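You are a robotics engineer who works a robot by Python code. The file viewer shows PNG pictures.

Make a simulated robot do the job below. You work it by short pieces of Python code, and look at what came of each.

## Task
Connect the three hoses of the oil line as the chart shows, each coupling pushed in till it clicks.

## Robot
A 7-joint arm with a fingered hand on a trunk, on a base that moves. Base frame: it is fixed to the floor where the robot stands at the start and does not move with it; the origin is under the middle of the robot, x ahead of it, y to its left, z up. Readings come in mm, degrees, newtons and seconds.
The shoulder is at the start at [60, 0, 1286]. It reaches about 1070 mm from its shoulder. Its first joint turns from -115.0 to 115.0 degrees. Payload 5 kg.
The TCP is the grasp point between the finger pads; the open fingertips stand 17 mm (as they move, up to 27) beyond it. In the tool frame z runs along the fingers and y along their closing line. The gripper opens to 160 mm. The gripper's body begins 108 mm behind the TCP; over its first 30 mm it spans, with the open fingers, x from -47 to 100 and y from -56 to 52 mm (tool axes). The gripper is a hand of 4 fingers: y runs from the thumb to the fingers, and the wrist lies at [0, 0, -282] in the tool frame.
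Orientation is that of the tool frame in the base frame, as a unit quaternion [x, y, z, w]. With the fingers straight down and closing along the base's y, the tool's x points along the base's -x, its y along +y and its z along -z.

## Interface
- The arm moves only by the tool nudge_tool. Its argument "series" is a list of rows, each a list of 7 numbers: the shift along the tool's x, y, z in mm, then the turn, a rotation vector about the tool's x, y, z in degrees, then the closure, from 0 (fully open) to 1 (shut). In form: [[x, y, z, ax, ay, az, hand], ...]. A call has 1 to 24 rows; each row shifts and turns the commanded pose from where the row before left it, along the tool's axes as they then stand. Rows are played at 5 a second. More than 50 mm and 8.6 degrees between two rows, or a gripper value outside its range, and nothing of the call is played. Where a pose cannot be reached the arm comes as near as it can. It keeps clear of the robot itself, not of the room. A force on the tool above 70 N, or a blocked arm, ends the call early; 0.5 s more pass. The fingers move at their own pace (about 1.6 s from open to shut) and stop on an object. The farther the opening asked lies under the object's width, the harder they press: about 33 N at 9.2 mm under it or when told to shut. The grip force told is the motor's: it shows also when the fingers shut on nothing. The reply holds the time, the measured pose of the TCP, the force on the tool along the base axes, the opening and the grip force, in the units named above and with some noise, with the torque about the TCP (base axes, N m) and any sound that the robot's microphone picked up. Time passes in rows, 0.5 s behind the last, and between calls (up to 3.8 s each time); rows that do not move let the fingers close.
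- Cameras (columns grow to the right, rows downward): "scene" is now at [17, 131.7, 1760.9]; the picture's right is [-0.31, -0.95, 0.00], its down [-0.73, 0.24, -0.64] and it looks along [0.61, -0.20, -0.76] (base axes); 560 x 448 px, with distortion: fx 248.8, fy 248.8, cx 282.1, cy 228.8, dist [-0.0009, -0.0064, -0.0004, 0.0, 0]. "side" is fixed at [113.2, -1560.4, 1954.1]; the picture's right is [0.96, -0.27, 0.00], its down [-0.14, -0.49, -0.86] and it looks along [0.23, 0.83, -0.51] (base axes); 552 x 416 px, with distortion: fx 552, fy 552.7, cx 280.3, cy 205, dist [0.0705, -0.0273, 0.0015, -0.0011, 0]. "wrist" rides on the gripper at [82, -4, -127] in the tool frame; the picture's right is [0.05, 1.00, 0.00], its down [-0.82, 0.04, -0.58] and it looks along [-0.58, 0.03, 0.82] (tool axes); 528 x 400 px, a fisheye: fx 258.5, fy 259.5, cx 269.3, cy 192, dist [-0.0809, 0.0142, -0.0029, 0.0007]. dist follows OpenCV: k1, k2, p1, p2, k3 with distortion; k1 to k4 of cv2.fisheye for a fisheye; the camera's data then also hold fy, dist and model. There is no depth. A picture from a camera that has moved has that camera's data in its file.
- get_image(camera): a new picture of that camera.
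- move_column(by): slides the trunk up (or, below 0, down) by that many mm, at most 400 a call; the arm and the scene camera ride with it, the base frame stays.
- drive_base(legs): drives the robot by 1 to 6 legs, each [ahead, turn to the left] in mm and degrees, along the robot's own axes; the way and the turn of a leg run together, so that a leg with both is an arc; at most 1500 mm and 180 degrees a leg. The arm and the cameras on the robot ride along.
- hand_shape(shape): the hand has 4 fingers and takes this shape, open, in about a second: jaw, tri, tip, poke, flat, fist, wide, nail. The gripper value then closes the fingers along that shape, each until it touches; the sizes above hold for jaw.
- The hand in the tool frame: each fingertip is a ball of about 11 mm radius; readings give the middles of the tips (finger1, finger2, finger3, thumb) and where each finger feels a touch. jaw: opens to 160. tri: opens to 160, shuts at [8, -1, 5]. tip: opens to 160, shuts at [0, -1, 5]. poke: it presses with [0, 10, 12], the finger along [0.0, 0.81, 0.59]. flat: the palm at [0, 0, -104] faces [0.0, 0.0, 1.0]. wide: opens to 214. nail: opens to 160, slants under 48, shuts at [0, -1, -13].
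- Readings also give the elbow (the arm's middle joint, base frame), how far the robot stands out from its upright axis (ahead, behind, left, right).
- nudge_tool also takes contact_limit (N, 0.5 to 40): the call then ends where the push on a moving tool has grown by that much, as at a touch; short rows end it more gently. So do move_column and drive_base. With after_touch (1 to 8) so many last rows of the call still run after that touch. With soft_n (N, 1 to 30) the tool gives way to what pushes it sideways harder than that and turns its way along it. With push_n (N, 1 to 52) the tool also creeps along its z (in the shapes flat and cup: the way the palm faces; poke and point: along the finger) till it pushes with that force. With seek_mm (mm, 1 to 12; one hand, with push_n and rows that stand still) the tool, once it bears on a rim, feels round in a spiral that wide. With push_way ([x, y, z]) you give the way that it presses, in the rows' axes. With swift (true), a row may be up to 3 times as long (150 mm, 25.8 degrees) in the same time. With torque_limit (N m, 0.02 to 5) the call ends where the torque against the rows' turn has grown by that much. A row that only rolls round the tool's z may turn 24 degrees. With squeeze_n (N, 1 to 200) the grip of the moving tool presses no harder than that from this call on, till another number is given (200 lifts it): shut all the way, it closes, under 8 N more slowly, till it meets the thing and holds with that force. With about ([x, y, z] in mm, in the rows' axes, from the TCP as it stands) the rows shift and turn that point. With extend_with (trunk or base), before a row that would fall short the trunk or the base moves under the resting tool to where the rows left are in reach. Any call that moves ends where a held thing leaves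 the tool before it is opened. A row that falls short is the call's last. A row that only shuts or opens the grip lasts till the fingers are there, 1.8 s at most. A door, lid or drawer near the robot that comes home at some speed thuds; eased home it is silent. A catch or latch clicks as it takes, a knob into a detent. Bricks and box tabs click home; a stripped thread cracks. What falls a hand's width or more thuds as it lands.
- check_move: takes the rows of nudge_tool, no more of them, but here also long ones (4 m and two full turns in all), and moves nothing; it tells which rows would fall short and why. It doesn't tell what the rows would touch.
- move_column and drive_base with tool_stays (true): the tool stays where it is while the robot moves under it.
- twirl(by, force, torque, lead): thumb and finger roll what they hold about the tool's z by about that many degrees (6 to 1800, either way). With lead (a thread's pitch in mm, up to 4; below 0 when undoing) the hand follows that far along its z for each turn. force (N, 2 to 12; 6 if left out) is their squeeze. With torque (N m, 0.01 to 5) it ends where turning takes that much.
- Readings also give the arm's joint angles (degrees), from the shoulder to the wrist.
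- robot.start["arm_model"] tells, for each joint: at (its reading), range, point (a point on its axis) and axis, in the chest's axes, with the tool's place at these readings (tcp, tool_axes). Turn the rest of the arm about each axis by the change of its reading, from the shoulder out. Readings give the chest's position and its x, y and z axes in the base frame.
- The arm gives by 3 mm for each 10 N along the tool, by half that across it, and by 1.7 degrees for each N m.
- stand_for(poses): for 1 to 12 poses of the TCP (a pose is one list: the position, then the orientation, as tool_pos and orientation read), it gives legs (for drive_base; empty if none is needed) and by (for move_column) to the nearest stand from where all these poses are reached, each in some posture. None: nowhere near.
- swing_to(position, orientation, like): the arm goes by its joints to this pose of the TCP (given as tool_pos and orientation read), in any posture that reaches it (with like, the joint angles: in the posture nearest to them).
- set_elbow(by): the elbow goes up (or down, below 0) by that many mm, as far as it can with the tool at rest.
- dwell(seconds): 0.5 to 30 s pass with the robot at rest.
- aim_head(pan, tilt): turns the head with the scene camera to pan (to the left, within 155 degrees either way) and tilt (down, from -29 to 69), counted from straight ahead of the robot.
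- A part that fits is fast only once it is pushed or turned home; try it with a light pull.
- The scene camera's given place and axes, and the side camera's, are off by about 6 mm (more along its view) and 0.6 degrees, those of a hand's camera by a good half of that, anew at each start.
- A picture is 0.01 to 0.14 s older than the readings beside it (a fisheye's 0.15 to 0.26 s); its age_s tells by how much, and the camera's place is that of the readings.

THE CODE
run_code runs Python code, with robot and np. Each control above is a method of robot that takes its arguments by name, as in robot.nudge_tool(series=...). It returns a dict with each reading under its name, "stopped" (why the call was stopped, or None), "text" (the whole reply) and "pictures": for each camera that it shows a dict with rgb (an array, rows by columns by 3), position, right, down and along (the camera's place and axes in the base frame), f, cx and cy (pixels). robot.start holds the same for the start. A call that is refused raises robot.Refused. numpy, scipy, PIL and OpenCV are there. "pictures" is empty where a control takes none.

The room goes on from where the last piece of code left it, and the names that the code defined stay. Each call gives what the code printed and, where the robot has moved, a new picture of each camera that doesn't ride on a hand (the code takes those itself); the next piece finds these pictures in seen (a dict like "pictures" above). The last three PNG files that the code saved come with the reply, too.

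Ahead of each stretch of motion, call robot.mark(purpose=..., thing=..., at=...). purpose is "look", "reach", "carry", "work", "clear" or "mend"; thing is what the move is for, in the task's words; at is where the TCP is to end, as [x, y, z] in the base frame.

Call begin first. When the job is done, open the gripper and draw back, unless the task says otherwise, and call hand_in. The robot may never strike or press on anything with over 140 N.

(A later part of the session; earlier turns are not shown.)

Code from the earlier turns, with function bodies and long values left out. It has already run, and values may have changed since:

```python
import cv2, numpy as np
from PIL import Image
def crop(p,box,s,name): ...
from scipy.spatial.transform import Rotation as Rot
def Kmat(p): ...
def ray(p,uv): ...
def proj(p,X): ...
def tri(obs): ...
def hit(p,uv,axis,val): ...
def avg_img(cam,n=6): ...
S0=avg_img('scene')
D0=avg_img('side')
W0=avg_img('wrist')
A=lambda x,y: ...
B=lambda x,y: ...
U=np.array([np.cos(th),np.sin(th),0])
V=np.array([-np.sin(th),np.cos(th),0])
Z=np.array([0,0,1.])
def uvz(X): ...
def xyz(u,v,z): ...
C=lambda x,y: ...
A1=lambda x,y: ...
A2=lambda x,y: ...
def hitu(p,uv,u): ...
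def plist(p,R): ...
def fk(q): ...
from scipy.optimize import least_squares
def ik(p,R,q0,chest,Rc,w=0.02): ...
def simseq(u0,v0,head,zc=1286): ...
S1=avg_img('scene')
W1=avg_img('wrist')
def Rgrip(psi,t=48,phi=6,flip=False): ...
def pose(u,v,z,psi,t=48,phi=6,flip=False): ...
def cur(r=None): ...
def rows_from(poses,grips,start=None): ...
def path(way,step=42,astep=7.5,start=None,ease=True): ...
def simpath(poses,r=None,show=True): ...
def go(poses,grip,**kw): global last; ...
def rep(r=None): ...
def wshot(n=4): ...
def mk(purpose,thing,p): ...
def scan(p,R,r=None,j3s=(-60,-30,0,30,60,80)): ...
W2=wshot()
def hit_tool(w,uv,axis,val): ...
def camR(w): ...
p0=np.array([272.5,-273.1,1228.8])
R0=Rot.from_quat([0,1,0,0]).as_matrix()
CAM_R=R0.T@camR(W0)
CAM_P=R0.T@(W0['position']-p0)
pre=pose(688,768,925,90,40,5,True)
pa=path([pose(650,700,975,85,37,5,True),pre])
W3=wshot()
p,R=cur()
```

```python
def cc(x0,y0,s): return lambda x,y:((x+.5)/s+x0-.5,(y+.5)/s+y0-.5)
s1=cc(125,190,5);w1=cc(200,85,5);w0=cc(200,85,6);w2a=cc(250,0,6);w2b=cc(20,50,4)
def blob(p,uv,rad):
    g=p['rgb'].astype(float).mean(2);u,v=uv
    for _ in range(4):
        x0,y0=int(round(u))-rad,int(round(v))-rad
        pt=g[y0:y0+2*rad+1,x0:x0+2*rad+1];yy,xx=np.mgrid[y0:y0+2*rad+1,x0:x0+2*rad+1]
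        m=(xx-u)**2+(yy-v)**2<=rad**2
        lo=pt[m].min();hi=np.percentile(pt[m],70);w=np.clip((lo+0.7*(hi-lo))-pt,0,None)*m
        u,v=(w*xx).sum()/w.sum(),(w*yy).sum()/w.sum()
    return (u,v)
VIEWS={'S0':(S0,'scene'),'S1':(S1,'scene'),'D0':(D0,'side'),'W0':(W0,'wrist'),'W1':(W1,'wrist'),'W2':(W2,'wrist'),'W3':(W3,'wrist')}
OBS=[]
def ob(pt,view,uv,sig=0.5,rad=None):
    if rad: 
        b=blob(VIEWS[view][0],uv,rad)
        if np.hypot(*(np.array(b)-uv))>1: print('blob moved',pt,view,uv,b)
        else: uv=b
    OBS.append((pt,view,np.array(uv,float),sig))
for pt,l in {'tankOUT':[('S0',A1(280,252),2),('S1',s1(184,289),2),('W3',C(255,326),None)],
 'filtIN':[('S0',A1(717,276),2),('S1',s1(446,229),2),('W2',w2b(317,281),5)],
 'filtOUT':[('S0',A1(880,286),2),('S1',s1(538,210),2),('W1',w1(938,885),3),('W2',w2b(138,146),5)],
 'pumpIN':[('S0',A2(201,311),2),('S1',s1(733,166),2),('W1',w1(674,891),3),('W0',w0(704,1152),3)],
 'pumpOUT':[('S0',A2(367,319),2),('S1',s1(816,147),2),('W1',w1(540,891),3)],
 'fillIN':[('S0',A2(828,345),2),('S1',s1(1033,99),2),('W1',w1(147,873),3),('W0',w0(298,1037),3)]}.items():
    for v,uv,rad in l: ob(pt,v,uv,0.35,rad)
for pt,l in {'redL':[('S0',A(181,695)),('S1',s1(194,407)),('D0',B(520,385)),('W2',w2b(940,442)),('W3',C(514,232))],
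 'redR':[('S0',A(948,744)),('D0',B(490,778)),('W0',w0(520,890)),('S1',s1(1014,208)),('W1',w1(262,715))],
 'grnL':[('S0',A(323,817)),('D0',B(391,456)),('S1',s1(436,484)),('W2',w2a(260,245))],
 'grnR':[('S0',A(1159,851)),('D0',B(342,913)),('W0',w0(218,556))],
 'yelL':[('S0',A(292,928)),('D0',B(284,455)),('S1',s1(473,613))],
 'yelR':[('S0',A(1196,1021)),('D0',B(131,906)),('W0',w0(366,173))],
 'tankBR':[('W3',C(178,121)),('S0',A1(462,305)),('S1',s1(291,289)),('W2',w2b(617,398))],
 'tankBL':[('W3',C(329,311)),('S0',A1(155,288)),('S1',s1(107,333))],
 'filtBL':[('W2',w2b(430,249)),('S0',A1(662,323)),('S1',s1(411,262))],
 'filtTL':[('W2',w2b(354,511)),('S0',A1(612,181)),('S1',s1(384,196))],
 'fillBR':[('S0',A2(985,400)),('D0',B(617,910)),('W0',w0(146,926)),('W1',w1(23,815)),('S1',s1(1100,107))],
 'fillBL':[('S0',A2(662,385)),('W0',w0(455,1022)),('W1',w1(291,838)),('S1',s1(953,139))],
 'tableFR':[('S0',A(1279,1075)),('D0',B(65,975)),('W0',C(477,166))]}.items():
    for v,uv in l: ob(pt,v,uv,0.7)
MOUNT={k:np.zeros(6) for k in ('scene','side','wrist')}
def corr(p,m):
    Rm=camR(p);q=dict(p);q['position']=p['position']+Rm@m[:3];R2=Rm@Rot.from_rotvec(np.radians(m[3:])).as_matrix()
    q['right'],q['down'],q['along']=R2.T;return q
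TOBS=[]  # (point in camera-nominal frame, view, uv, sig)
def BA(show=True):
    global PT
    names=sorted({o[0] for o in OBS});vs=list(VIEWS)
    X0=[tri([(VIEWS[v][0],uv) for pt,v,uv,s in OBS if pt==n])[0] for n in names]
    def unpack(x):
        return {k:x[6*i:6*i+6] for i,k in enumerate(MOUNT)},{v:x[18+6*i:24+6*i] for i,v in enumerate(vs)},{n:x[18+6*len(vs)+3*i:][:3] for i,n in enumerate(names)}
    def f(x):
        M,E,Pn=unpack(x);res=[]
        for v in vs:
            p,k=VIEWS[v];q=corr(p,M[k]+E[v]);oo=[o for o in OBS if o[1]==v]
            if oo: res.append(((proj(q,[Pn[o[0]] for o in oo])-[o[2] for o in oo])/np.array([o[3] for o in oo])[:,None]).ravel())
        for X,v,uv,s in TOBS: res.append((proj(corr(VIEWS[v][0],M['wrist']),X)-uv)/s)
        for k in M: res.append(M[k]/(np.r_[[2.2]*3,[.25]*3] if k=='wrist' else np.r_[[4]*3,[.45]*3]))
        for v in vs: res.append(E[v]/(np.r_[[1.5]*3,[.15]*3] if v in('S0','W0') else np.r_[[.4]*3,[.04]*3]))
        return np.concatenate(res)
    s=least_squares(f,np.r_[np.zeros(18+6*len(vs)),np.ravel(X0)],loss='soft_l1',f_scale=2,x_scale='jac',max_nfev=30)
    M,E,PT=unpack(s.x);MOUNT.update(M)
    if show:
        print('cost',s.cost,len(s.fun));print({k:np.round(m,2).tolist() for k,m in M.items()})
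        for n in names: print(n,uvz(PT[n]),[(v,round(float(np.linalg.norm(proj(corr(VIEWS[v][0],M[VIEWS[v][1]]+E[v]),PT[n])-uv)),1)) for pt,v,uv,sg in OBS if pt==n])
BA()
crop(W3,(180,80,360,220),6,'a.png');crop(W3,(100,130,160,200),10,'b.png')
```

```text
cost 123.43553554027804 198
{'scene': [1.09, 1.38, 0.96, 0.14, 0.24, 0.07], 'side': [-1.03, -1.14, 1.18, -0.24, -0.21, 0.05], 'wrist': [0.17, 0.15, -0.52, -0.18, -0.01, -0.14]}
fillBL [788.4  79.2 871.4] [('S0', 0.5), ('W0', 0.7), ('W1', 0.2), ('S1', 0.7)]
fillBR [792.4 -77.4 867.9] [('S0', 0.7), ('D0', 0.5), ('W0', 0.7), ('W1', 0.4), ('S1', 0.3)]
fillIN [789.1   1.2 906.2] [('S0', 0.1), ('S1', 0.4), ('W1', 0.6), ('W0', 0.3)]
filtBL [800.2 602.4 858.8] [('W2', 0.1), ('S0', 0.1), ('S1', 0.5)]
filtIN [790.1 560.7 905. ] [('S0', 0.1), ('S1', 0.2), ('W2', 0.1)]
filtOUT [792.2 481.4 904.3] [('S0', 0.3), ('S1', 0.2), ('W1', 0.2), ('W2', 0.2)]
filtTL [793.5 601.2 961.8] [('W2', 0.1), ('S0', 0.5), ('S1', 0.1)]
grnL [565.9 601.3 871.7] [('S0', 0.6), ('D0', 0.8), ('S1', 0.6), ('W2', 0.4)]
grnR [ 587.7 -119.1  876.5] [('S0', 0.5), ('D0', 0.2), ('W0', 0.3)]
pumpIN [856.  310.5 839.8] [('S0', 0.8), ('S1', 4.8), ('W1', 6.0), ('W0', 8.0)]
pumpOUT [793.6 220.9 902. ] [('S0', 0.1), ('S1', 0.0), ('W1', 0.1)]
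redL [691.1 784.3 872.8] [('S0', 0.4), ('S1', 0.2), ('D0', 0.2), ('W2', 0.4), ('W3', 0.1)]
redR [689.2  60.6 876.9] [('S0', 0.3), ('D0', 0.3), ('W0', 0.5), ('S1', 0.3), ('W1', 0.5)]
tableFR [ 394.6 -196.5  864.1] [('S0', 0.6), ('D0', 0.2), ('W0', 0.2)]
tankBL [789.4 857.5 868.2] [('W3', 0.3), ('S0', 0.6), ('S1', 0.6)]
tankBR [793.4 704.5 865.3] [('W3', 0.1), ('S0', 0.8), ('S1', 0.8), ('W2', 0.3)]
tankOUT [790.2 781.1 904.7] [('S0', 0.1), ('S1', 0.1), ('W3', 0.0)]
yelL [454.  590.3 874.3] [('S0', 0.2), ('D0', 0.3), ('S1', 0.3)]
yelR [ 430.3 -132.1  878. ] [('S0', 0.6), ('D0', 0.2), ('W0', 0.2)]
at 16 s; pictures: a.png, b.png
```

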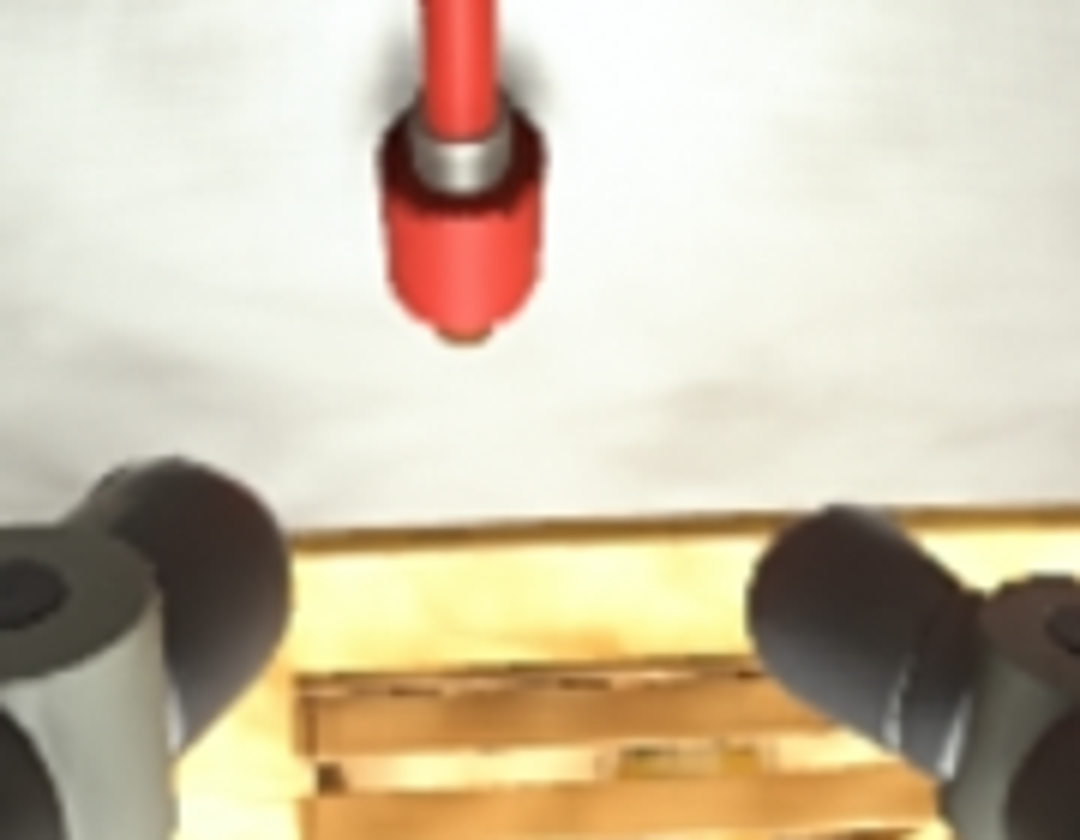

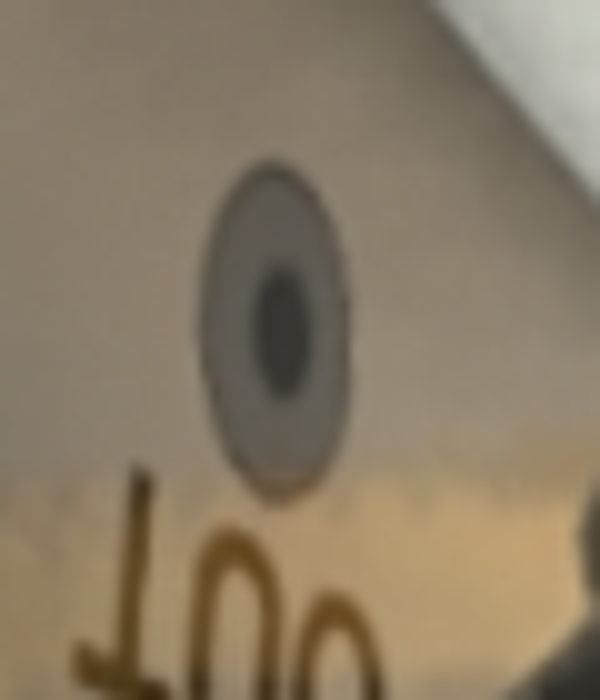

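```python
OBS[:]=[(('pumpOUT',)+o[1:] if (o[0]=='pumpIN' and o[1]=='W0') else o) for o in OBS]
OBS[:]=[(o[0],o[1],np.array(cc(100,130,10)(275,332)),0.3) if (o[0]=='tankOUT' and o[1]=='W3') else o for o in OBS]
BA()
def cw(w): return corr(w,MOUNT['wrist'])
def circ(c,a,r,n=32):
    a=a/np.linalg.norm(a);e1=np.cross(a,[0,0,1.]);e1/=np.linalg.norm(e1);e2=np.cross(a,e1);t=np.linspace(0,2*np.pi,n+1)
    return c+r*(np.cos(t)[:,None]*e1+np.sin(t)[:,None]*e2)
def overlay(p,box,s,curves,name,pts=()):
    im=np.array(Image.fromarray(p['rgb']).crop(box).resize(((box[2]-box[0])*s,(box[3]-box[1])*s),Image.BICUBIC))
    for cu in curves:
        uv=(proj(p,cu)-box[:2]+.5)*s-.5;cv2.polylines(im,[np.round(uv*8).astype(np.int32)],False,(0,255,255),1,cv2.LINE_AA,3)
    for X in pts:
        uv=(proj(p,X)-box[:2]+.5)*s-.5;cv2.drawMarker(im,tuple(int(round(a)) for a in uv),(255,0,255),cv2.MARKER_CROSS,12,1)
    Image.fromarray(im).save(name);return im
CR,CL,NR,NL,FR,FL=10.5,28,4,16,6,9
def cmodel(c,a): return [circ(c-a*CL/2,a,CR),circ(c+a*CL/2,a,CR),circ(c+a*(CL/2+NL),a,NR*.7),circ(c+a*(CL/2+NL-3),a,NR),circ(c-a*(CL/2+FL),a,FR)]
def adir(psi,pitch=0):
    p=np.radians(psi);t=np.radians(pitch);return np.cos(t)*(np.cos(p)*U+np.sin(p)*V)+np.sin(t)*Z
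def balls(w):
    p,R=w['tool'];out=[]
    for t in w['r']['fingertips']:
        c=p+R@np.array(t);out.append(circ(c,c-w['position'],11))
    return out
overlay(cw(W3),(180,80,360,220),6,cmodel(PT['redL'],adir(91))+balls(W3),'a.png')
overlay(cw(W2),(260,0,330,75),12,cmodel(PT['grnL'],adir(93)),'b.png')
overlay(cw(W3),(100,130,160,200),10,[circ(PT['tankOUT'],U,12),circ(PT['tankOUT'],U,5)],'c.png');
```

```text
cost 10.515046089495799 198
{'scene': [1.26, 0.28, 1.15, 0.05, 0.28, 0.06], 'side': [-0.91, -0.02, 0.23, -0.25, -0.22, 0.02], 'wrist': [0.72, -0.16, -1.0, -0.15, -0.05, -0.09]}
fillBL [790.7  78.4 868.1] [('S0', 0.4), ('W0', 0.7), ('W1', 0.3), ('S1', 0.5)]
fillBR [792.7 -78.6 866.5] [('S0', 0.6), ('D0', 0.4), ('W0', 0.3), ('W1', 0.3), ('S1', 0.3)]
fillIN [791.4  -0.  903. ] [('S0', 0.1), ('S1', 0.1), ('W1', 0.2), ('W0', 0.2)]
filtBL [798.3 601.2 859.6] [('W2', 0.1), ('S0', 0.2), ('S1', 0.5)]
filtIN [788.3 559.7 905.6] [('S0', 0.1), ('S1', 0.2), ('W2', 0.1)]
filtOUT [790.6 480.7 904.8] [('S0', 0.3), ('S1', 0.3), ('W1', 0.1), ('W2', 0.1)]
filtTL [792.1 600.2 962. ] [('W2', 0.1), ('S0', 0.4), ('S1', 0.1)]
grnL [565.3 601.  871.2] [('S0', 0.6), ('D0', 0.5), ('S1', 0.5), ('W2', 0.4)]
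grnR [ 587.8 -120.5  875.4] [('S0', 0.3), ('D0', 0.2), ('W0', 0.2)]
pumpIN [790.5 300.4 903.9] [('S0', 0.1), ('S1', 0.2), ('W1', 0.1)]
pumpOUT [791.8 220.5 902.8] [('W0', 0.0), ('S0', 0.1), ('S1', 0.1), ('W1', 0.1)]
redL [690.5 783.6 872.5] [('S0', 0.3), ('S1', 0.1), ('D0', 0.2), ('W2', 0.4), ('W3', 0.2)]
redR [689.7  59.7 875.2] [('S0', 0.2), ('D0', 0.2), ('W0', 0.1), ('S1', 0.2), ('W1', 0.3)]
tableFR [ 394.5 -197.5  862.7] [('S0', 0.7), ('D0', 0.2), ('W0', 0.2)]
tankBL [788.8 856.5 867.9] [('W3', 0.2), ('S0', 0.6), ('S1', 0.5)]
tankBR [792.3 703.4 865.4] [('W3', 0.1), ('S0', 0.7), ('S1', 0.7), ('W2', 0.3)]
tankOUT [789.6 780.1 904.4] [('S0', 0.1), ('S1', 0.1), ('W3', 0.0)]
yelL [453.8 589.8 873.1] [('S0', 0.3), ('D0', 0.2), ('S1', 0.3)]
yelR [ 430.4 -133.1  876.7] [('S0', 0.5), ('D0', 0.2), ('W0', 0.2)]
at 16 s; pictures: a.png, b.png, c.png
```

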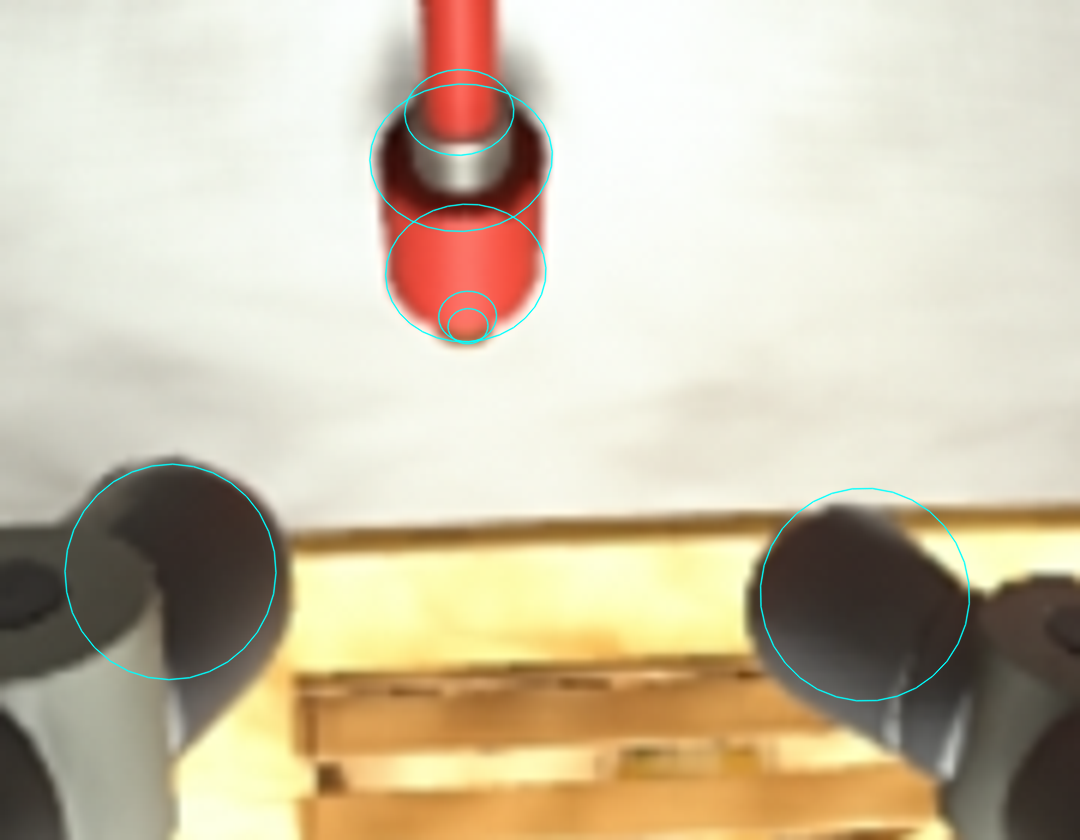

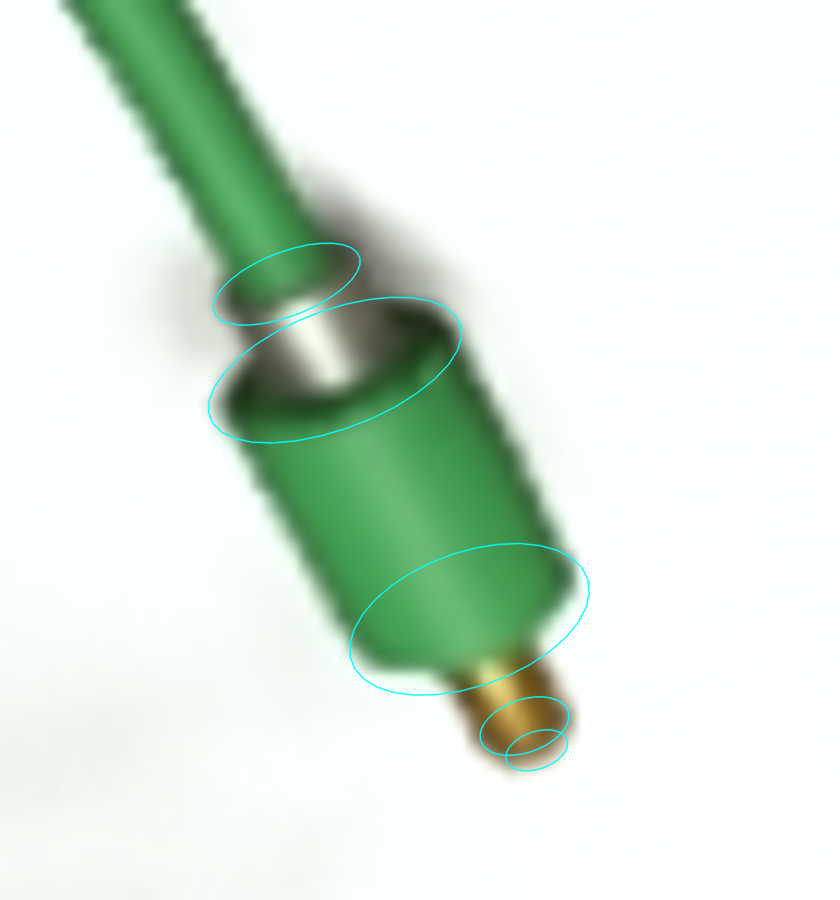

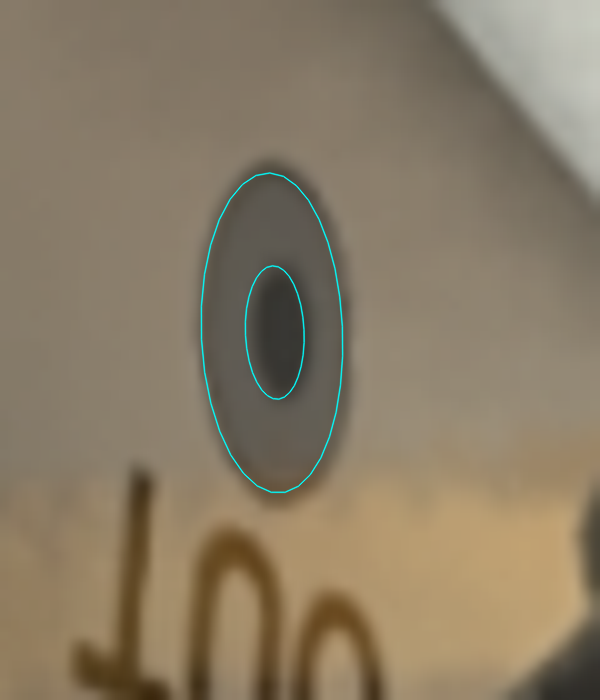

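```python
CR,CL,NR,NL,FR,FL=9.8,26,4.3,16.5,5.6,8
PIN=np.array([0,-1.3,5.3])
G=dict(t=40,phi=3.5,flip=True)
tg=pose(690.5,780.6,875.5,90.5,**G)
mk('reach','red hose, left coupling',tg[0])
pa=path([pose(690.5,780.6,888,90.5,**G)],step=22)
go(pa,np.linspace(0.72,0.77,len(pa)));rep()
pa=[pose(690.5,780.6,z,90.5,**G) for z in (883,879,877,875.5,874)]
go(pa,0.77,contact_limit=2.5);rep()
W4=wshot();overlay(cw(W4),(180,110,360,250),6,cmodel(PT['redL'],adir(90.5))+balls(W4),'a.png');
```

```text
t 16.9 stopped None | pinch [691.5 781.9 888.7] F(uvz) [0.1 0.1 0.8] w 33.8 gf 0.0
  tips [[31.0, 121.0, -11.2], [0.1, 21.9, 3.4], [-30.6, 120.6, -12.7], [-0.2, -26.9, 2.9]] q [8.7, 85.1, 55.4, 71.2, -38.3, 39.1, -163.3]
   wrist_torque: [0.02, 0.0, 0.01]
   joints allow a turn about the tool's z of: [360.0, -10.0]
t 18.4 stopped stopped in row 5: the force on the tool changed by as much as was asked; the commanded pose now lies on the row's line, as far along as the tool got | pinch [690.  780.  877.6] F(uvz) [-0.7 -0.6  0.5] w 38.2 gf 0.1
  tips [[29.8, 121.9, -11.4], [0.0, 28.9, 6.6], [-29.8, 122.1, -12.0], [0.0, -30.8, 3.5]] q [8.9, 86.7, 55.7, 70.4, -38.6, 39.0, -164.9]
   wrist_torque: [0.01, 0.01, -0.01]
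   touch: [-, -, -, [7.8, -35.1, 18.3]]
   joints allow a turn about the tool's z of: [360.0, -10.0]
   stopped in row 5: the force on the tool changed by as much as was asked; the commanded pose now lies on the row's line, as far along as the tool got
at 18 s; pictures: scene, side, a.png
```

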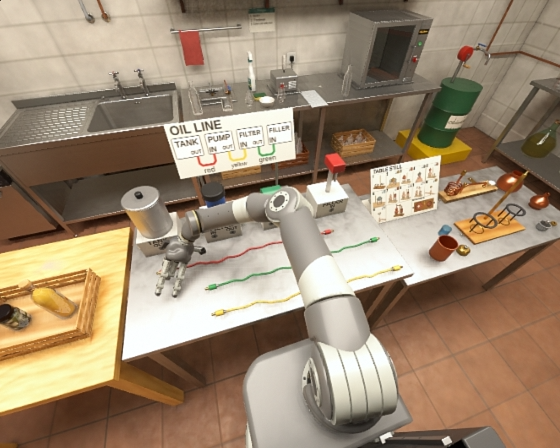

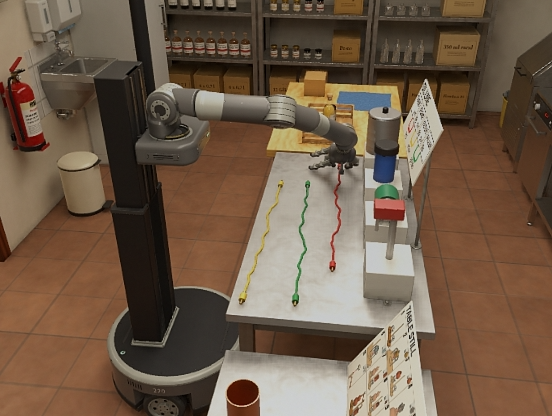

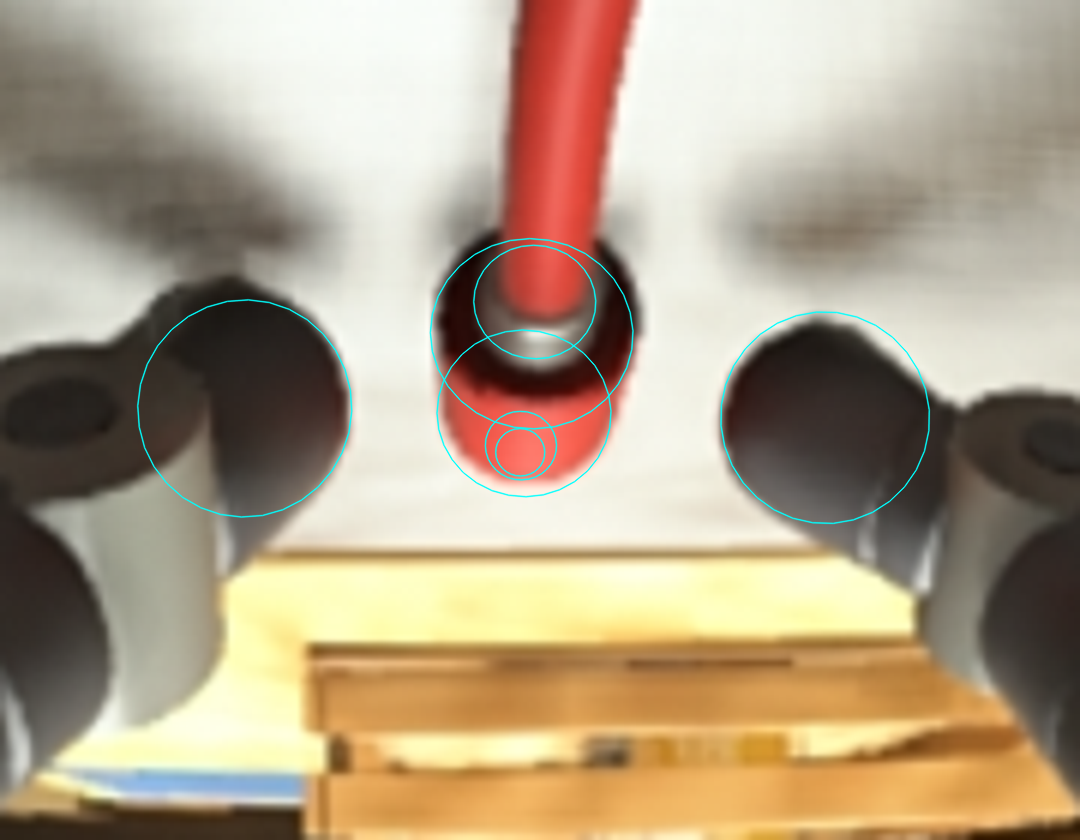

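```python
G=dict(t=40,phi=2,flip=True)
tg=pose(690.2,780.4,876.3,90.5,**G)
r=go([tg,tg,tg],[0.84,1.0,1.0]);rep()
W5=wshot();overlay(cw(W5),(180,110,360,250),6,cmodel(PT['redL']-Z,adir(90.5))+balls(W5),'a.png');
```

```text
t 20.5 stopped None | pinch [689.5 780.2 877.6] F(uvz) [-0.6 -0.1  7.3] w 13.5 gf 29.6
  tips [[30.2, 109.0, -2.0], [0.4, 14.6, 3.8], [-29.5, 105.5, 1.0], [0.2, -16.6, 3.3]] q [8.8, 86.1, 55.2, 71.3, -38.7, 37.9, -164.0]
   mean force: [-0.49, 0.15, 4.1]
   wrist_torque: [0.07, 0.24, -0.04]
   touch: [[35.1, 109.0, 5.4], [2.2, 7.5, 7.2], -, [1.8, -6.7, 6.6]]
   joints allow a turn about the tool's z of: [360.0, -10.0]
at 21 s; pictures: scene, side, a.png
```

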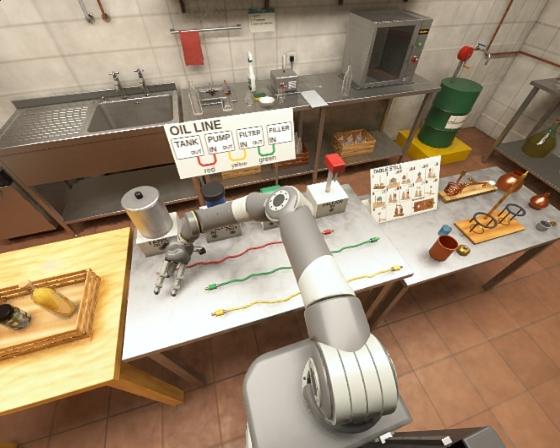

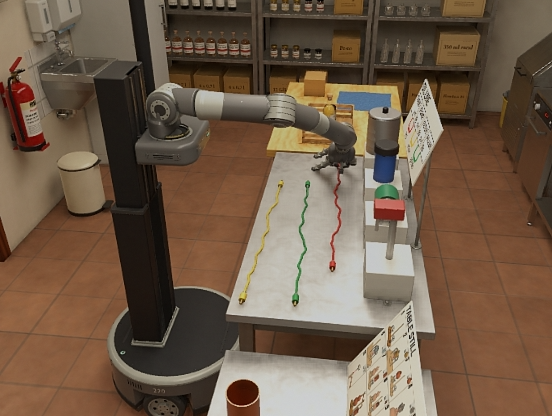

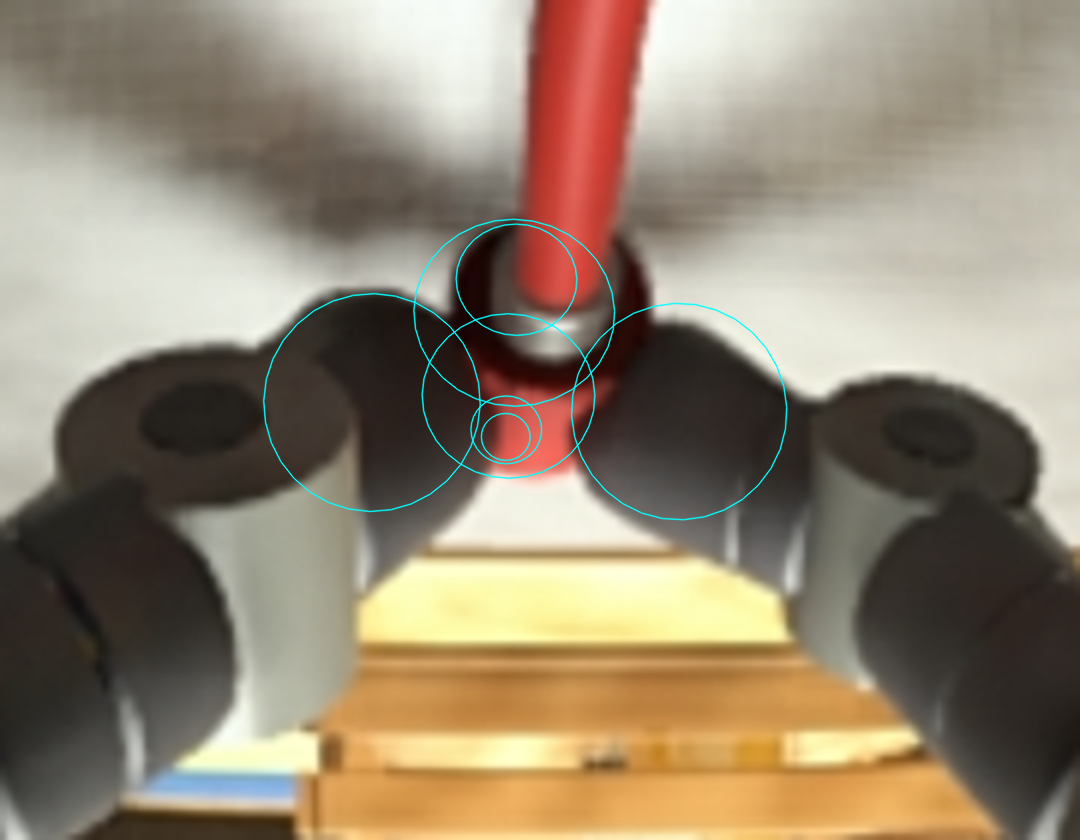

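```python
G=dict(t=40,phi=3,flip=True)
mk('mend','red hose, left coupling',pose(687.3,780.4,873,90.5,**G)[0])
tg=pose(687.3,780.4,877.6,90.5,**G)
go([cur(),tg],[0.845,0.845]);rep()
go([pose(687.3,780.4,z,90.5,**G) for z in (875.5,874,873,872,871)],0.845,contact_limit=7);rep()
W6=wshot();overlay(cw(W6),(180,110,360,250),6,cmodel(xyz(686.8,783,870.5),adir(90.5))+balls(W6),'a.png');
```

```text
t 22.6 stopped None | pinch [688.9 779.6 876.6] F(uvz) [1.8 0.6 3.2] w 23.0 gf 0.1
  tips [[29.9, 110.8, -3.6], [-0.4, 18.5, 4.4], [-29.4, 104.9, 0.1], [-0.4, -21.8, 2.8]] q [8.9, 86.2, 55.2, 71.4, -38.7, 38.0, -163.9]
   wrist_torque: [0.04, 0.25, -0.02]
   touch: [[35.9, 110.2, 3.5], -, -, -]
   joints allow a turn about the tool's z of: [360.0, -10.0]
t 24.2 stopped stopped in row 5: the force on the tool changed by as much as was asked; the commanded pose now lies on the row's line, as far along as the tool got | pinch [687.4 780.1 876.5] F(uvz) [-0.1  0.2  1.2] w 23.4 gf 0.1
  tips [[29.8, 108.4, -1.6], [-0.4, 18.5, 4.4], [-29.4, 104.9, 0.1], [-0.4, -21.8, 2.8]] q [8.8, 86.3, 55.3, 71.0, -38.6, 38.9, -164.2]
   wrist_torque: [0.03, 0.27, -0.01]
   touch: [[36.6, 107.8, 4.5], -, -, -]
   joints allow a turn about the tool's z of: [360.0, -10.0]
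   stopped in row 5: the force on the tool changed by as much as was asked; the commanded pose now lies on the row's line, as far along as the tool got
at 24 s; pictures: scene, side, a.png
```

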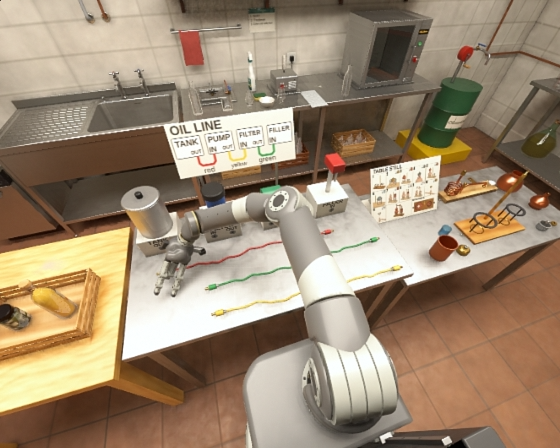

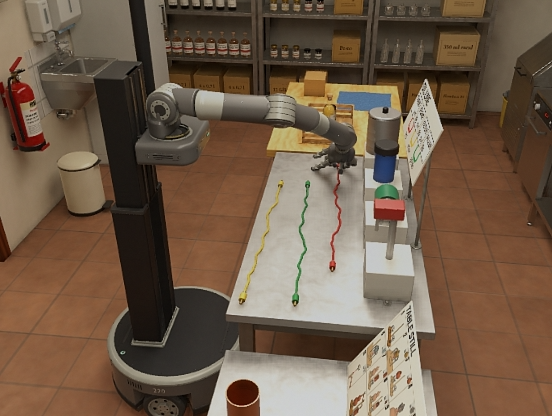

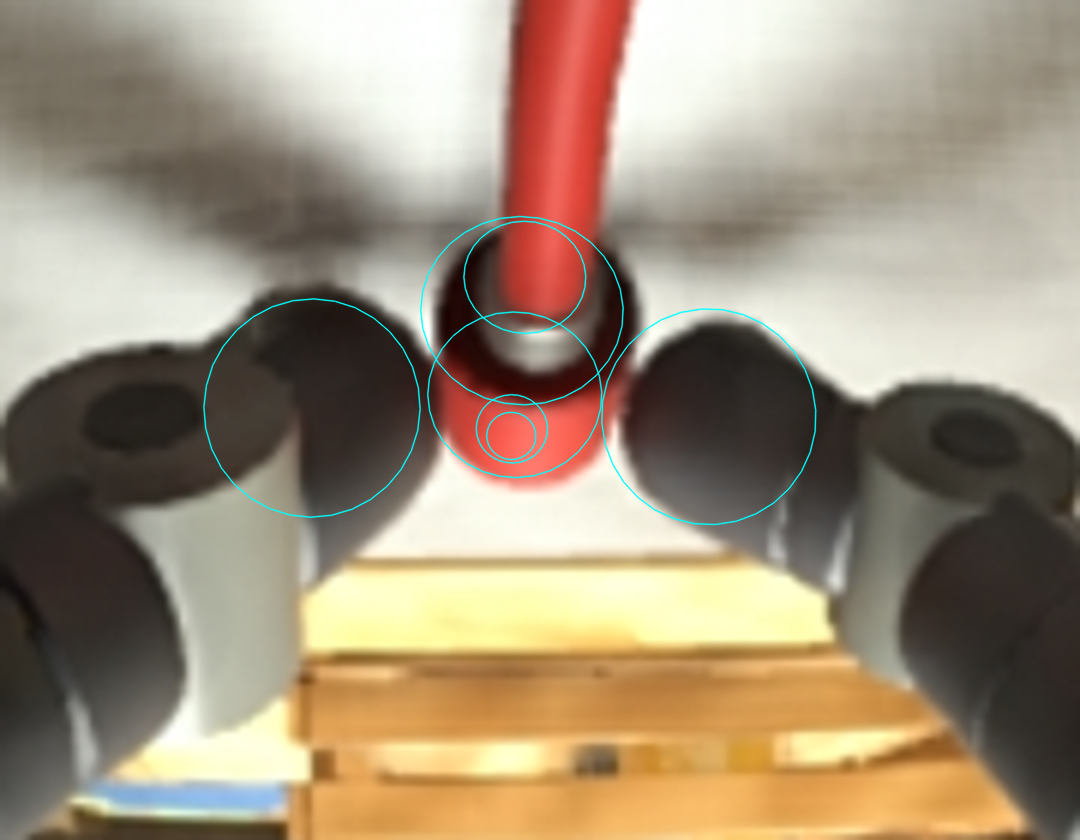

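```python
G=dict(t=40,phi=4,flip=True)
tg=pose(686.3,780.4,872,90.5,**G)
go([pose(686.3,780.4,874,90.5,**G),tg,tg,tg],0.845);rep()
go([tg,tg,tg],1.0);rep()
W7=wshot();overlay(cw(W7),(180,110,360,250),6,cmodel(xyz(685.3,783,871.3),adir(90.5))+balls(W7),'a.png');
```

```text
t 25.1 stopped None | pinch [686.1 780.2 875.9] F(uvz) [ 1.9 -1.4 10.9] w 23.4 gf 0.0
  tips [[30.4, 109.9, -3.8], [-0.4, 18.5, 4.4], [-29.4, 104.9, 0.1], [-0.2, -20.5, 2.8]] q [8.9, 86.6, 55.4, 71.2, -38.6, 38.2, -164.2]
   mean force: [1.87, -2.26, 9.98]
   wrist_torque: [0.02, 0.38, -0.01]
   touch: [[36.0, 109.5, 3.4], [1.9, 9.7, 6.7], -, [7.6, -22.9, 16.9]]
   joints allow a turn about the tool's z of: [360.0, -10.0]
t 26.2 stopped None | pinch [689.8 781.8 874.3] F(uvz) [ 3.6  0.1 14.8] w 19.6 gf 33.1
  tips [[30.4, 114.2, -6.2], [0.0, 16.0, 4.8], [-30.0, 109.3, -1.8], [-0.2, -18.1, 0.7]] q [8.7, 86.8, 55.4, 70.7, -38.6, 37.8, -164.1]
   mean force: [2.36, -2.47, 15.53]
   wrist_torque: [-0.03, -0.09, -0.03]
   touch: [[36.2, 114.2, 1.3], [2.2, 9.2, 6.1], -, [3.2, -11.2, 6.4]]
   joints allow a turn about the tool's z of: [360.0, -10.0]
at 26 s; pictures: scene, side, a.png
```

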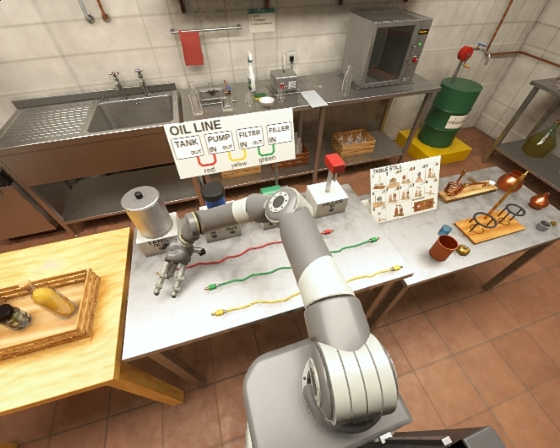

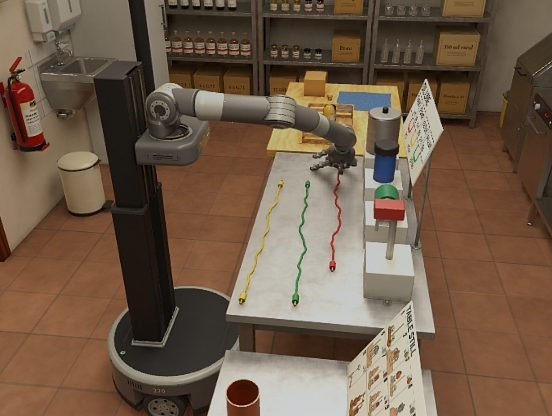

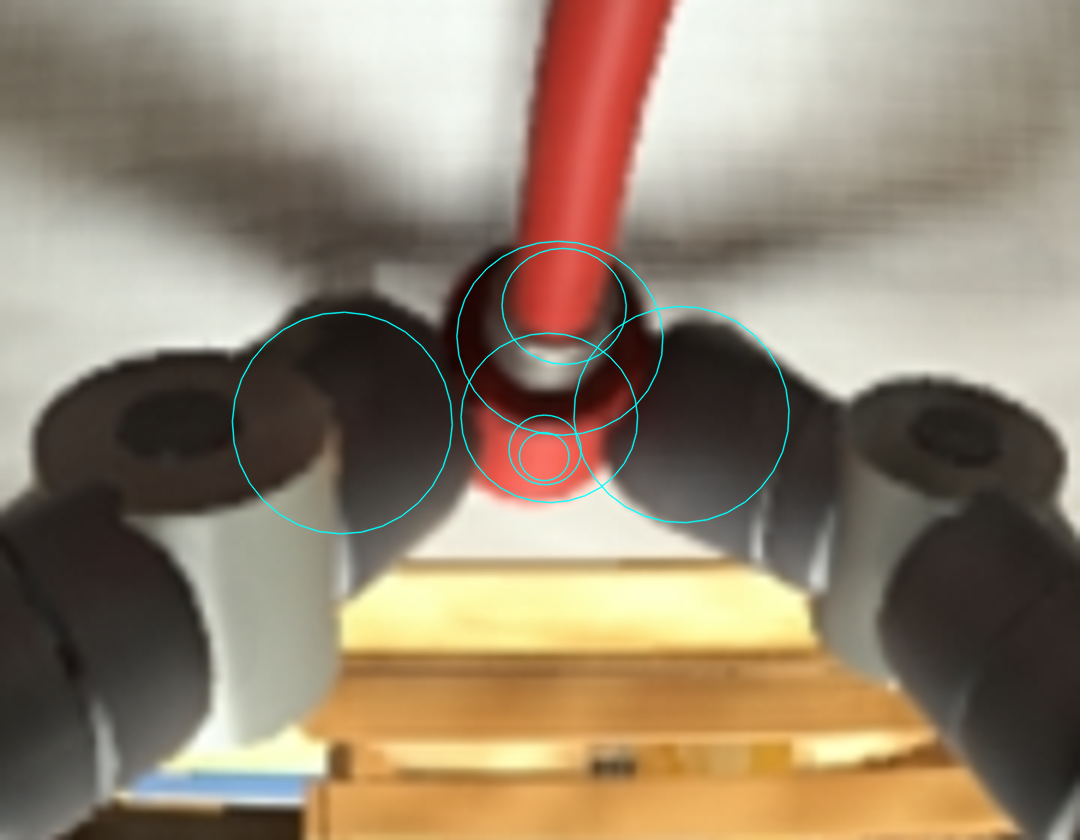

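```python
way=[pose(689,781,893,88,**G),pose(703,781,900,48,**G),pose(730,780,897,0,**G)]
pa=path(way,astep=7);print(len(pa))
print(robot.check_move(series=rows_from(pa,[1]*len(pa)))['text'])
mk('carry','red hose, left coupling to TANK OUT',pose(774,780,904,0,**G)[0])
go(pa,1.0);rep()
W8=wshot();crop(W8,(0,0,528,400),2,'a.png')
overlay(cw(W8),(200,120,340,260),7,[circ(PT['tankOUT'],U,13),circ(PT['tankOUT'],U,5)],'b.png');
```

```text
15
every row is in reach
fingertips at the last pose, as now bent (base frame): [[988.0, 556.0, 886.0], [978.0, 453.0, 890.0], [1030.0, 532.0, 922.0], [963.0, 423.0, 891.0]]
t 27.9 stopped stopped in row 7: the held thing left the tool; the commanded pose is now the measured one | pinch [694.2 779.7 889.4] F(uvz) [0.8 0.8 1.1] w 3.1 gf 0.0
  tips [[30.2, 123.9, -13.5], [-0.3, 10.3, 6.8], [-29.7, 123.6, -13.8], [-0.7, -14.7, 4.0]] q [2.6, 72.1, 39.9, 87.1, -28.0, 6.8, -121.9]
   wrist_torque: [-0.04, -0.02, -0.02]
   joints allow a turn about the tool's z of: [360.0, -80.0]
   stopped in row 7: the held thing left the tool; the commanded pose is now the measured one
at 28 s; pictures: scene, side, a.png, b.png
```

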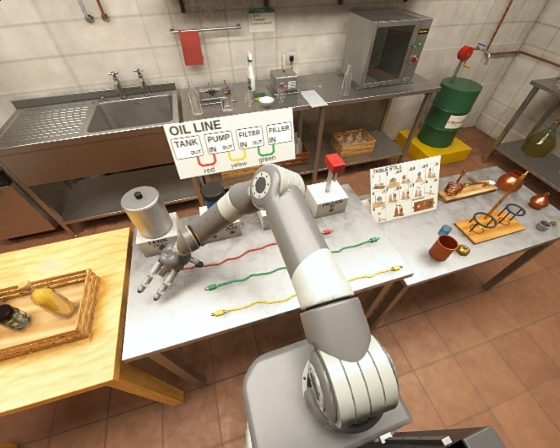

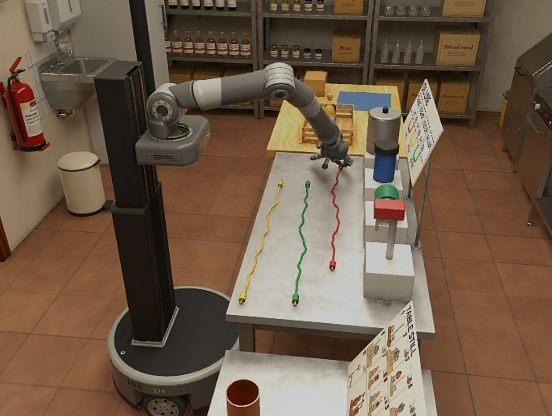

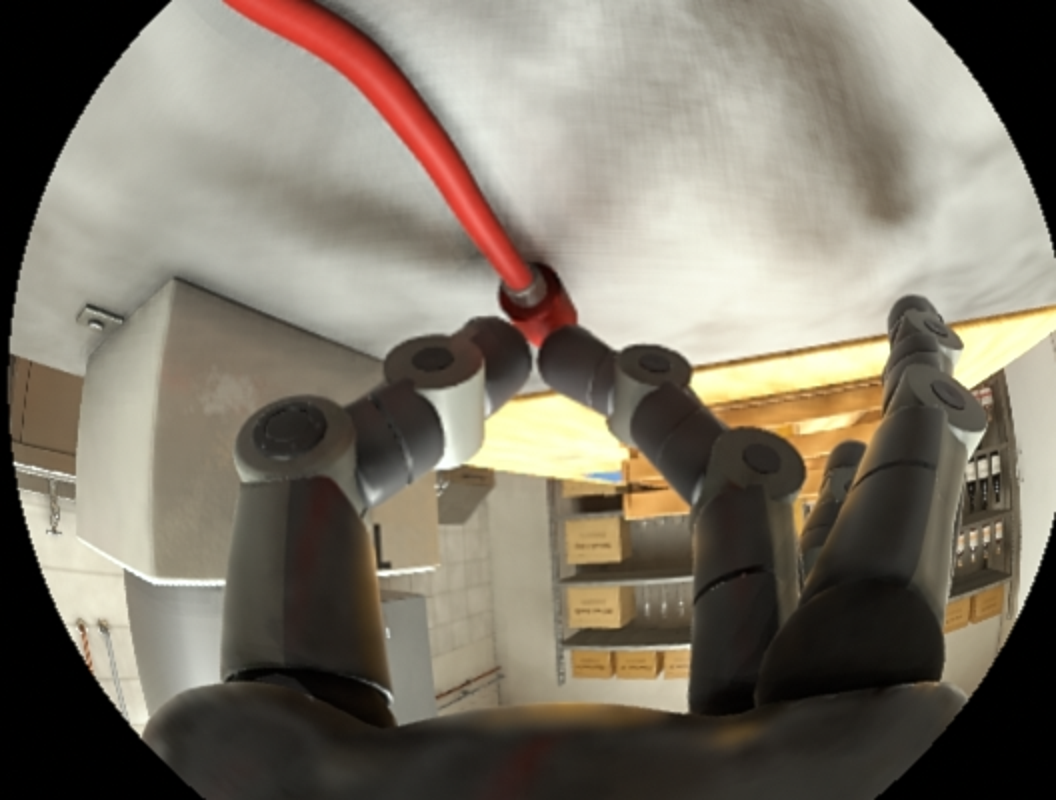

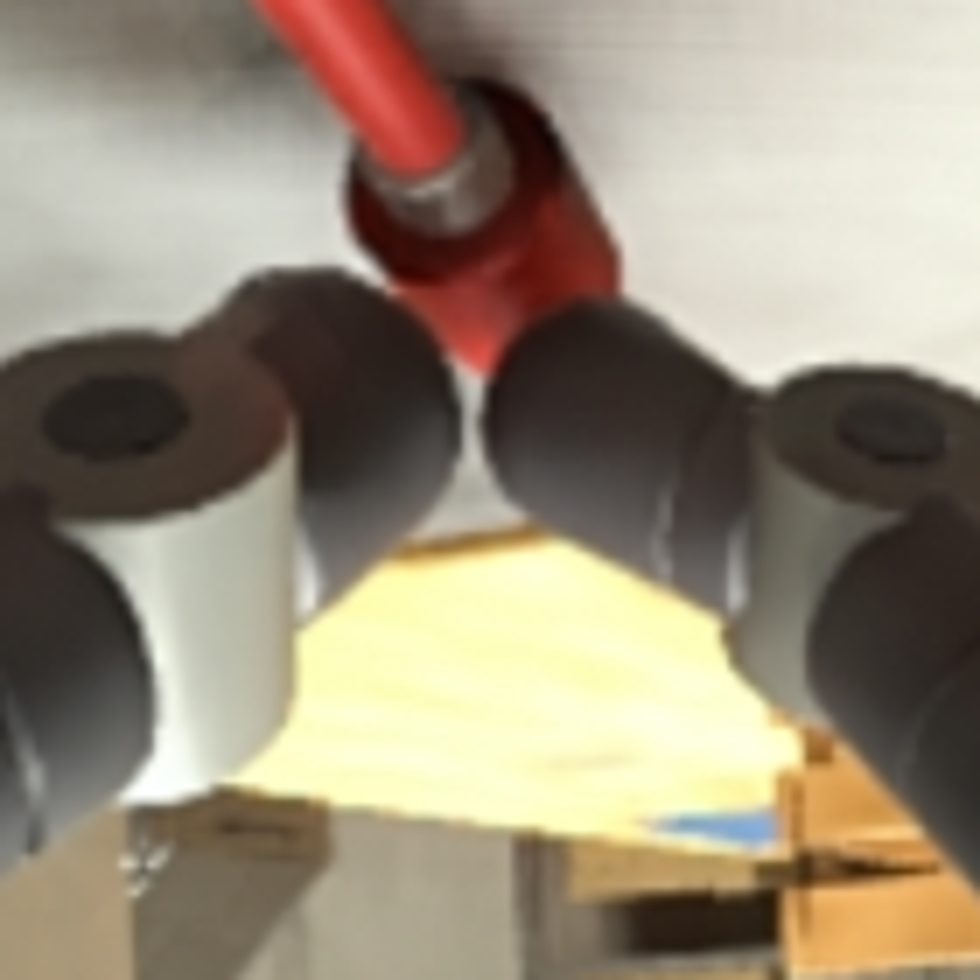

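```python
TZ=860.3;CZ=TZ+9.8
c8=cc(200,120,7)
q=cw(W8)
rear=hit(q,c8(455,180),2,CZ);print('rear face centre',uvz(rear))
for uv in [(400,95),(330,0)]: print(uvz(hit(q,c8(*uv),2,CZ-3)))
c=rear+adir(86)*13
overlay(q,(200,120,340,260),7,cmodel(c,adir(86)),'a.png');print(uvz(c))
p,R=cur();print('psi',np.degrees(np.arctan2(R[:,2]@V,R[:,2]@U)))
S2=avg_img('scene');D2=avg_img('side')
crop(S2,(120,190,365,330),5,'b.png');crop(D2,(290,100,430,310),5,'c.png')
```

```text
rear face centre [694.4 777.6 870.1]
[693.9 765.6 867.1]
[691.6 748.8 867.1]
[695.3 790.6 870.1]
psi 69.7683119519744
at 28 s; pictures: a.png, b.png, c.png
```

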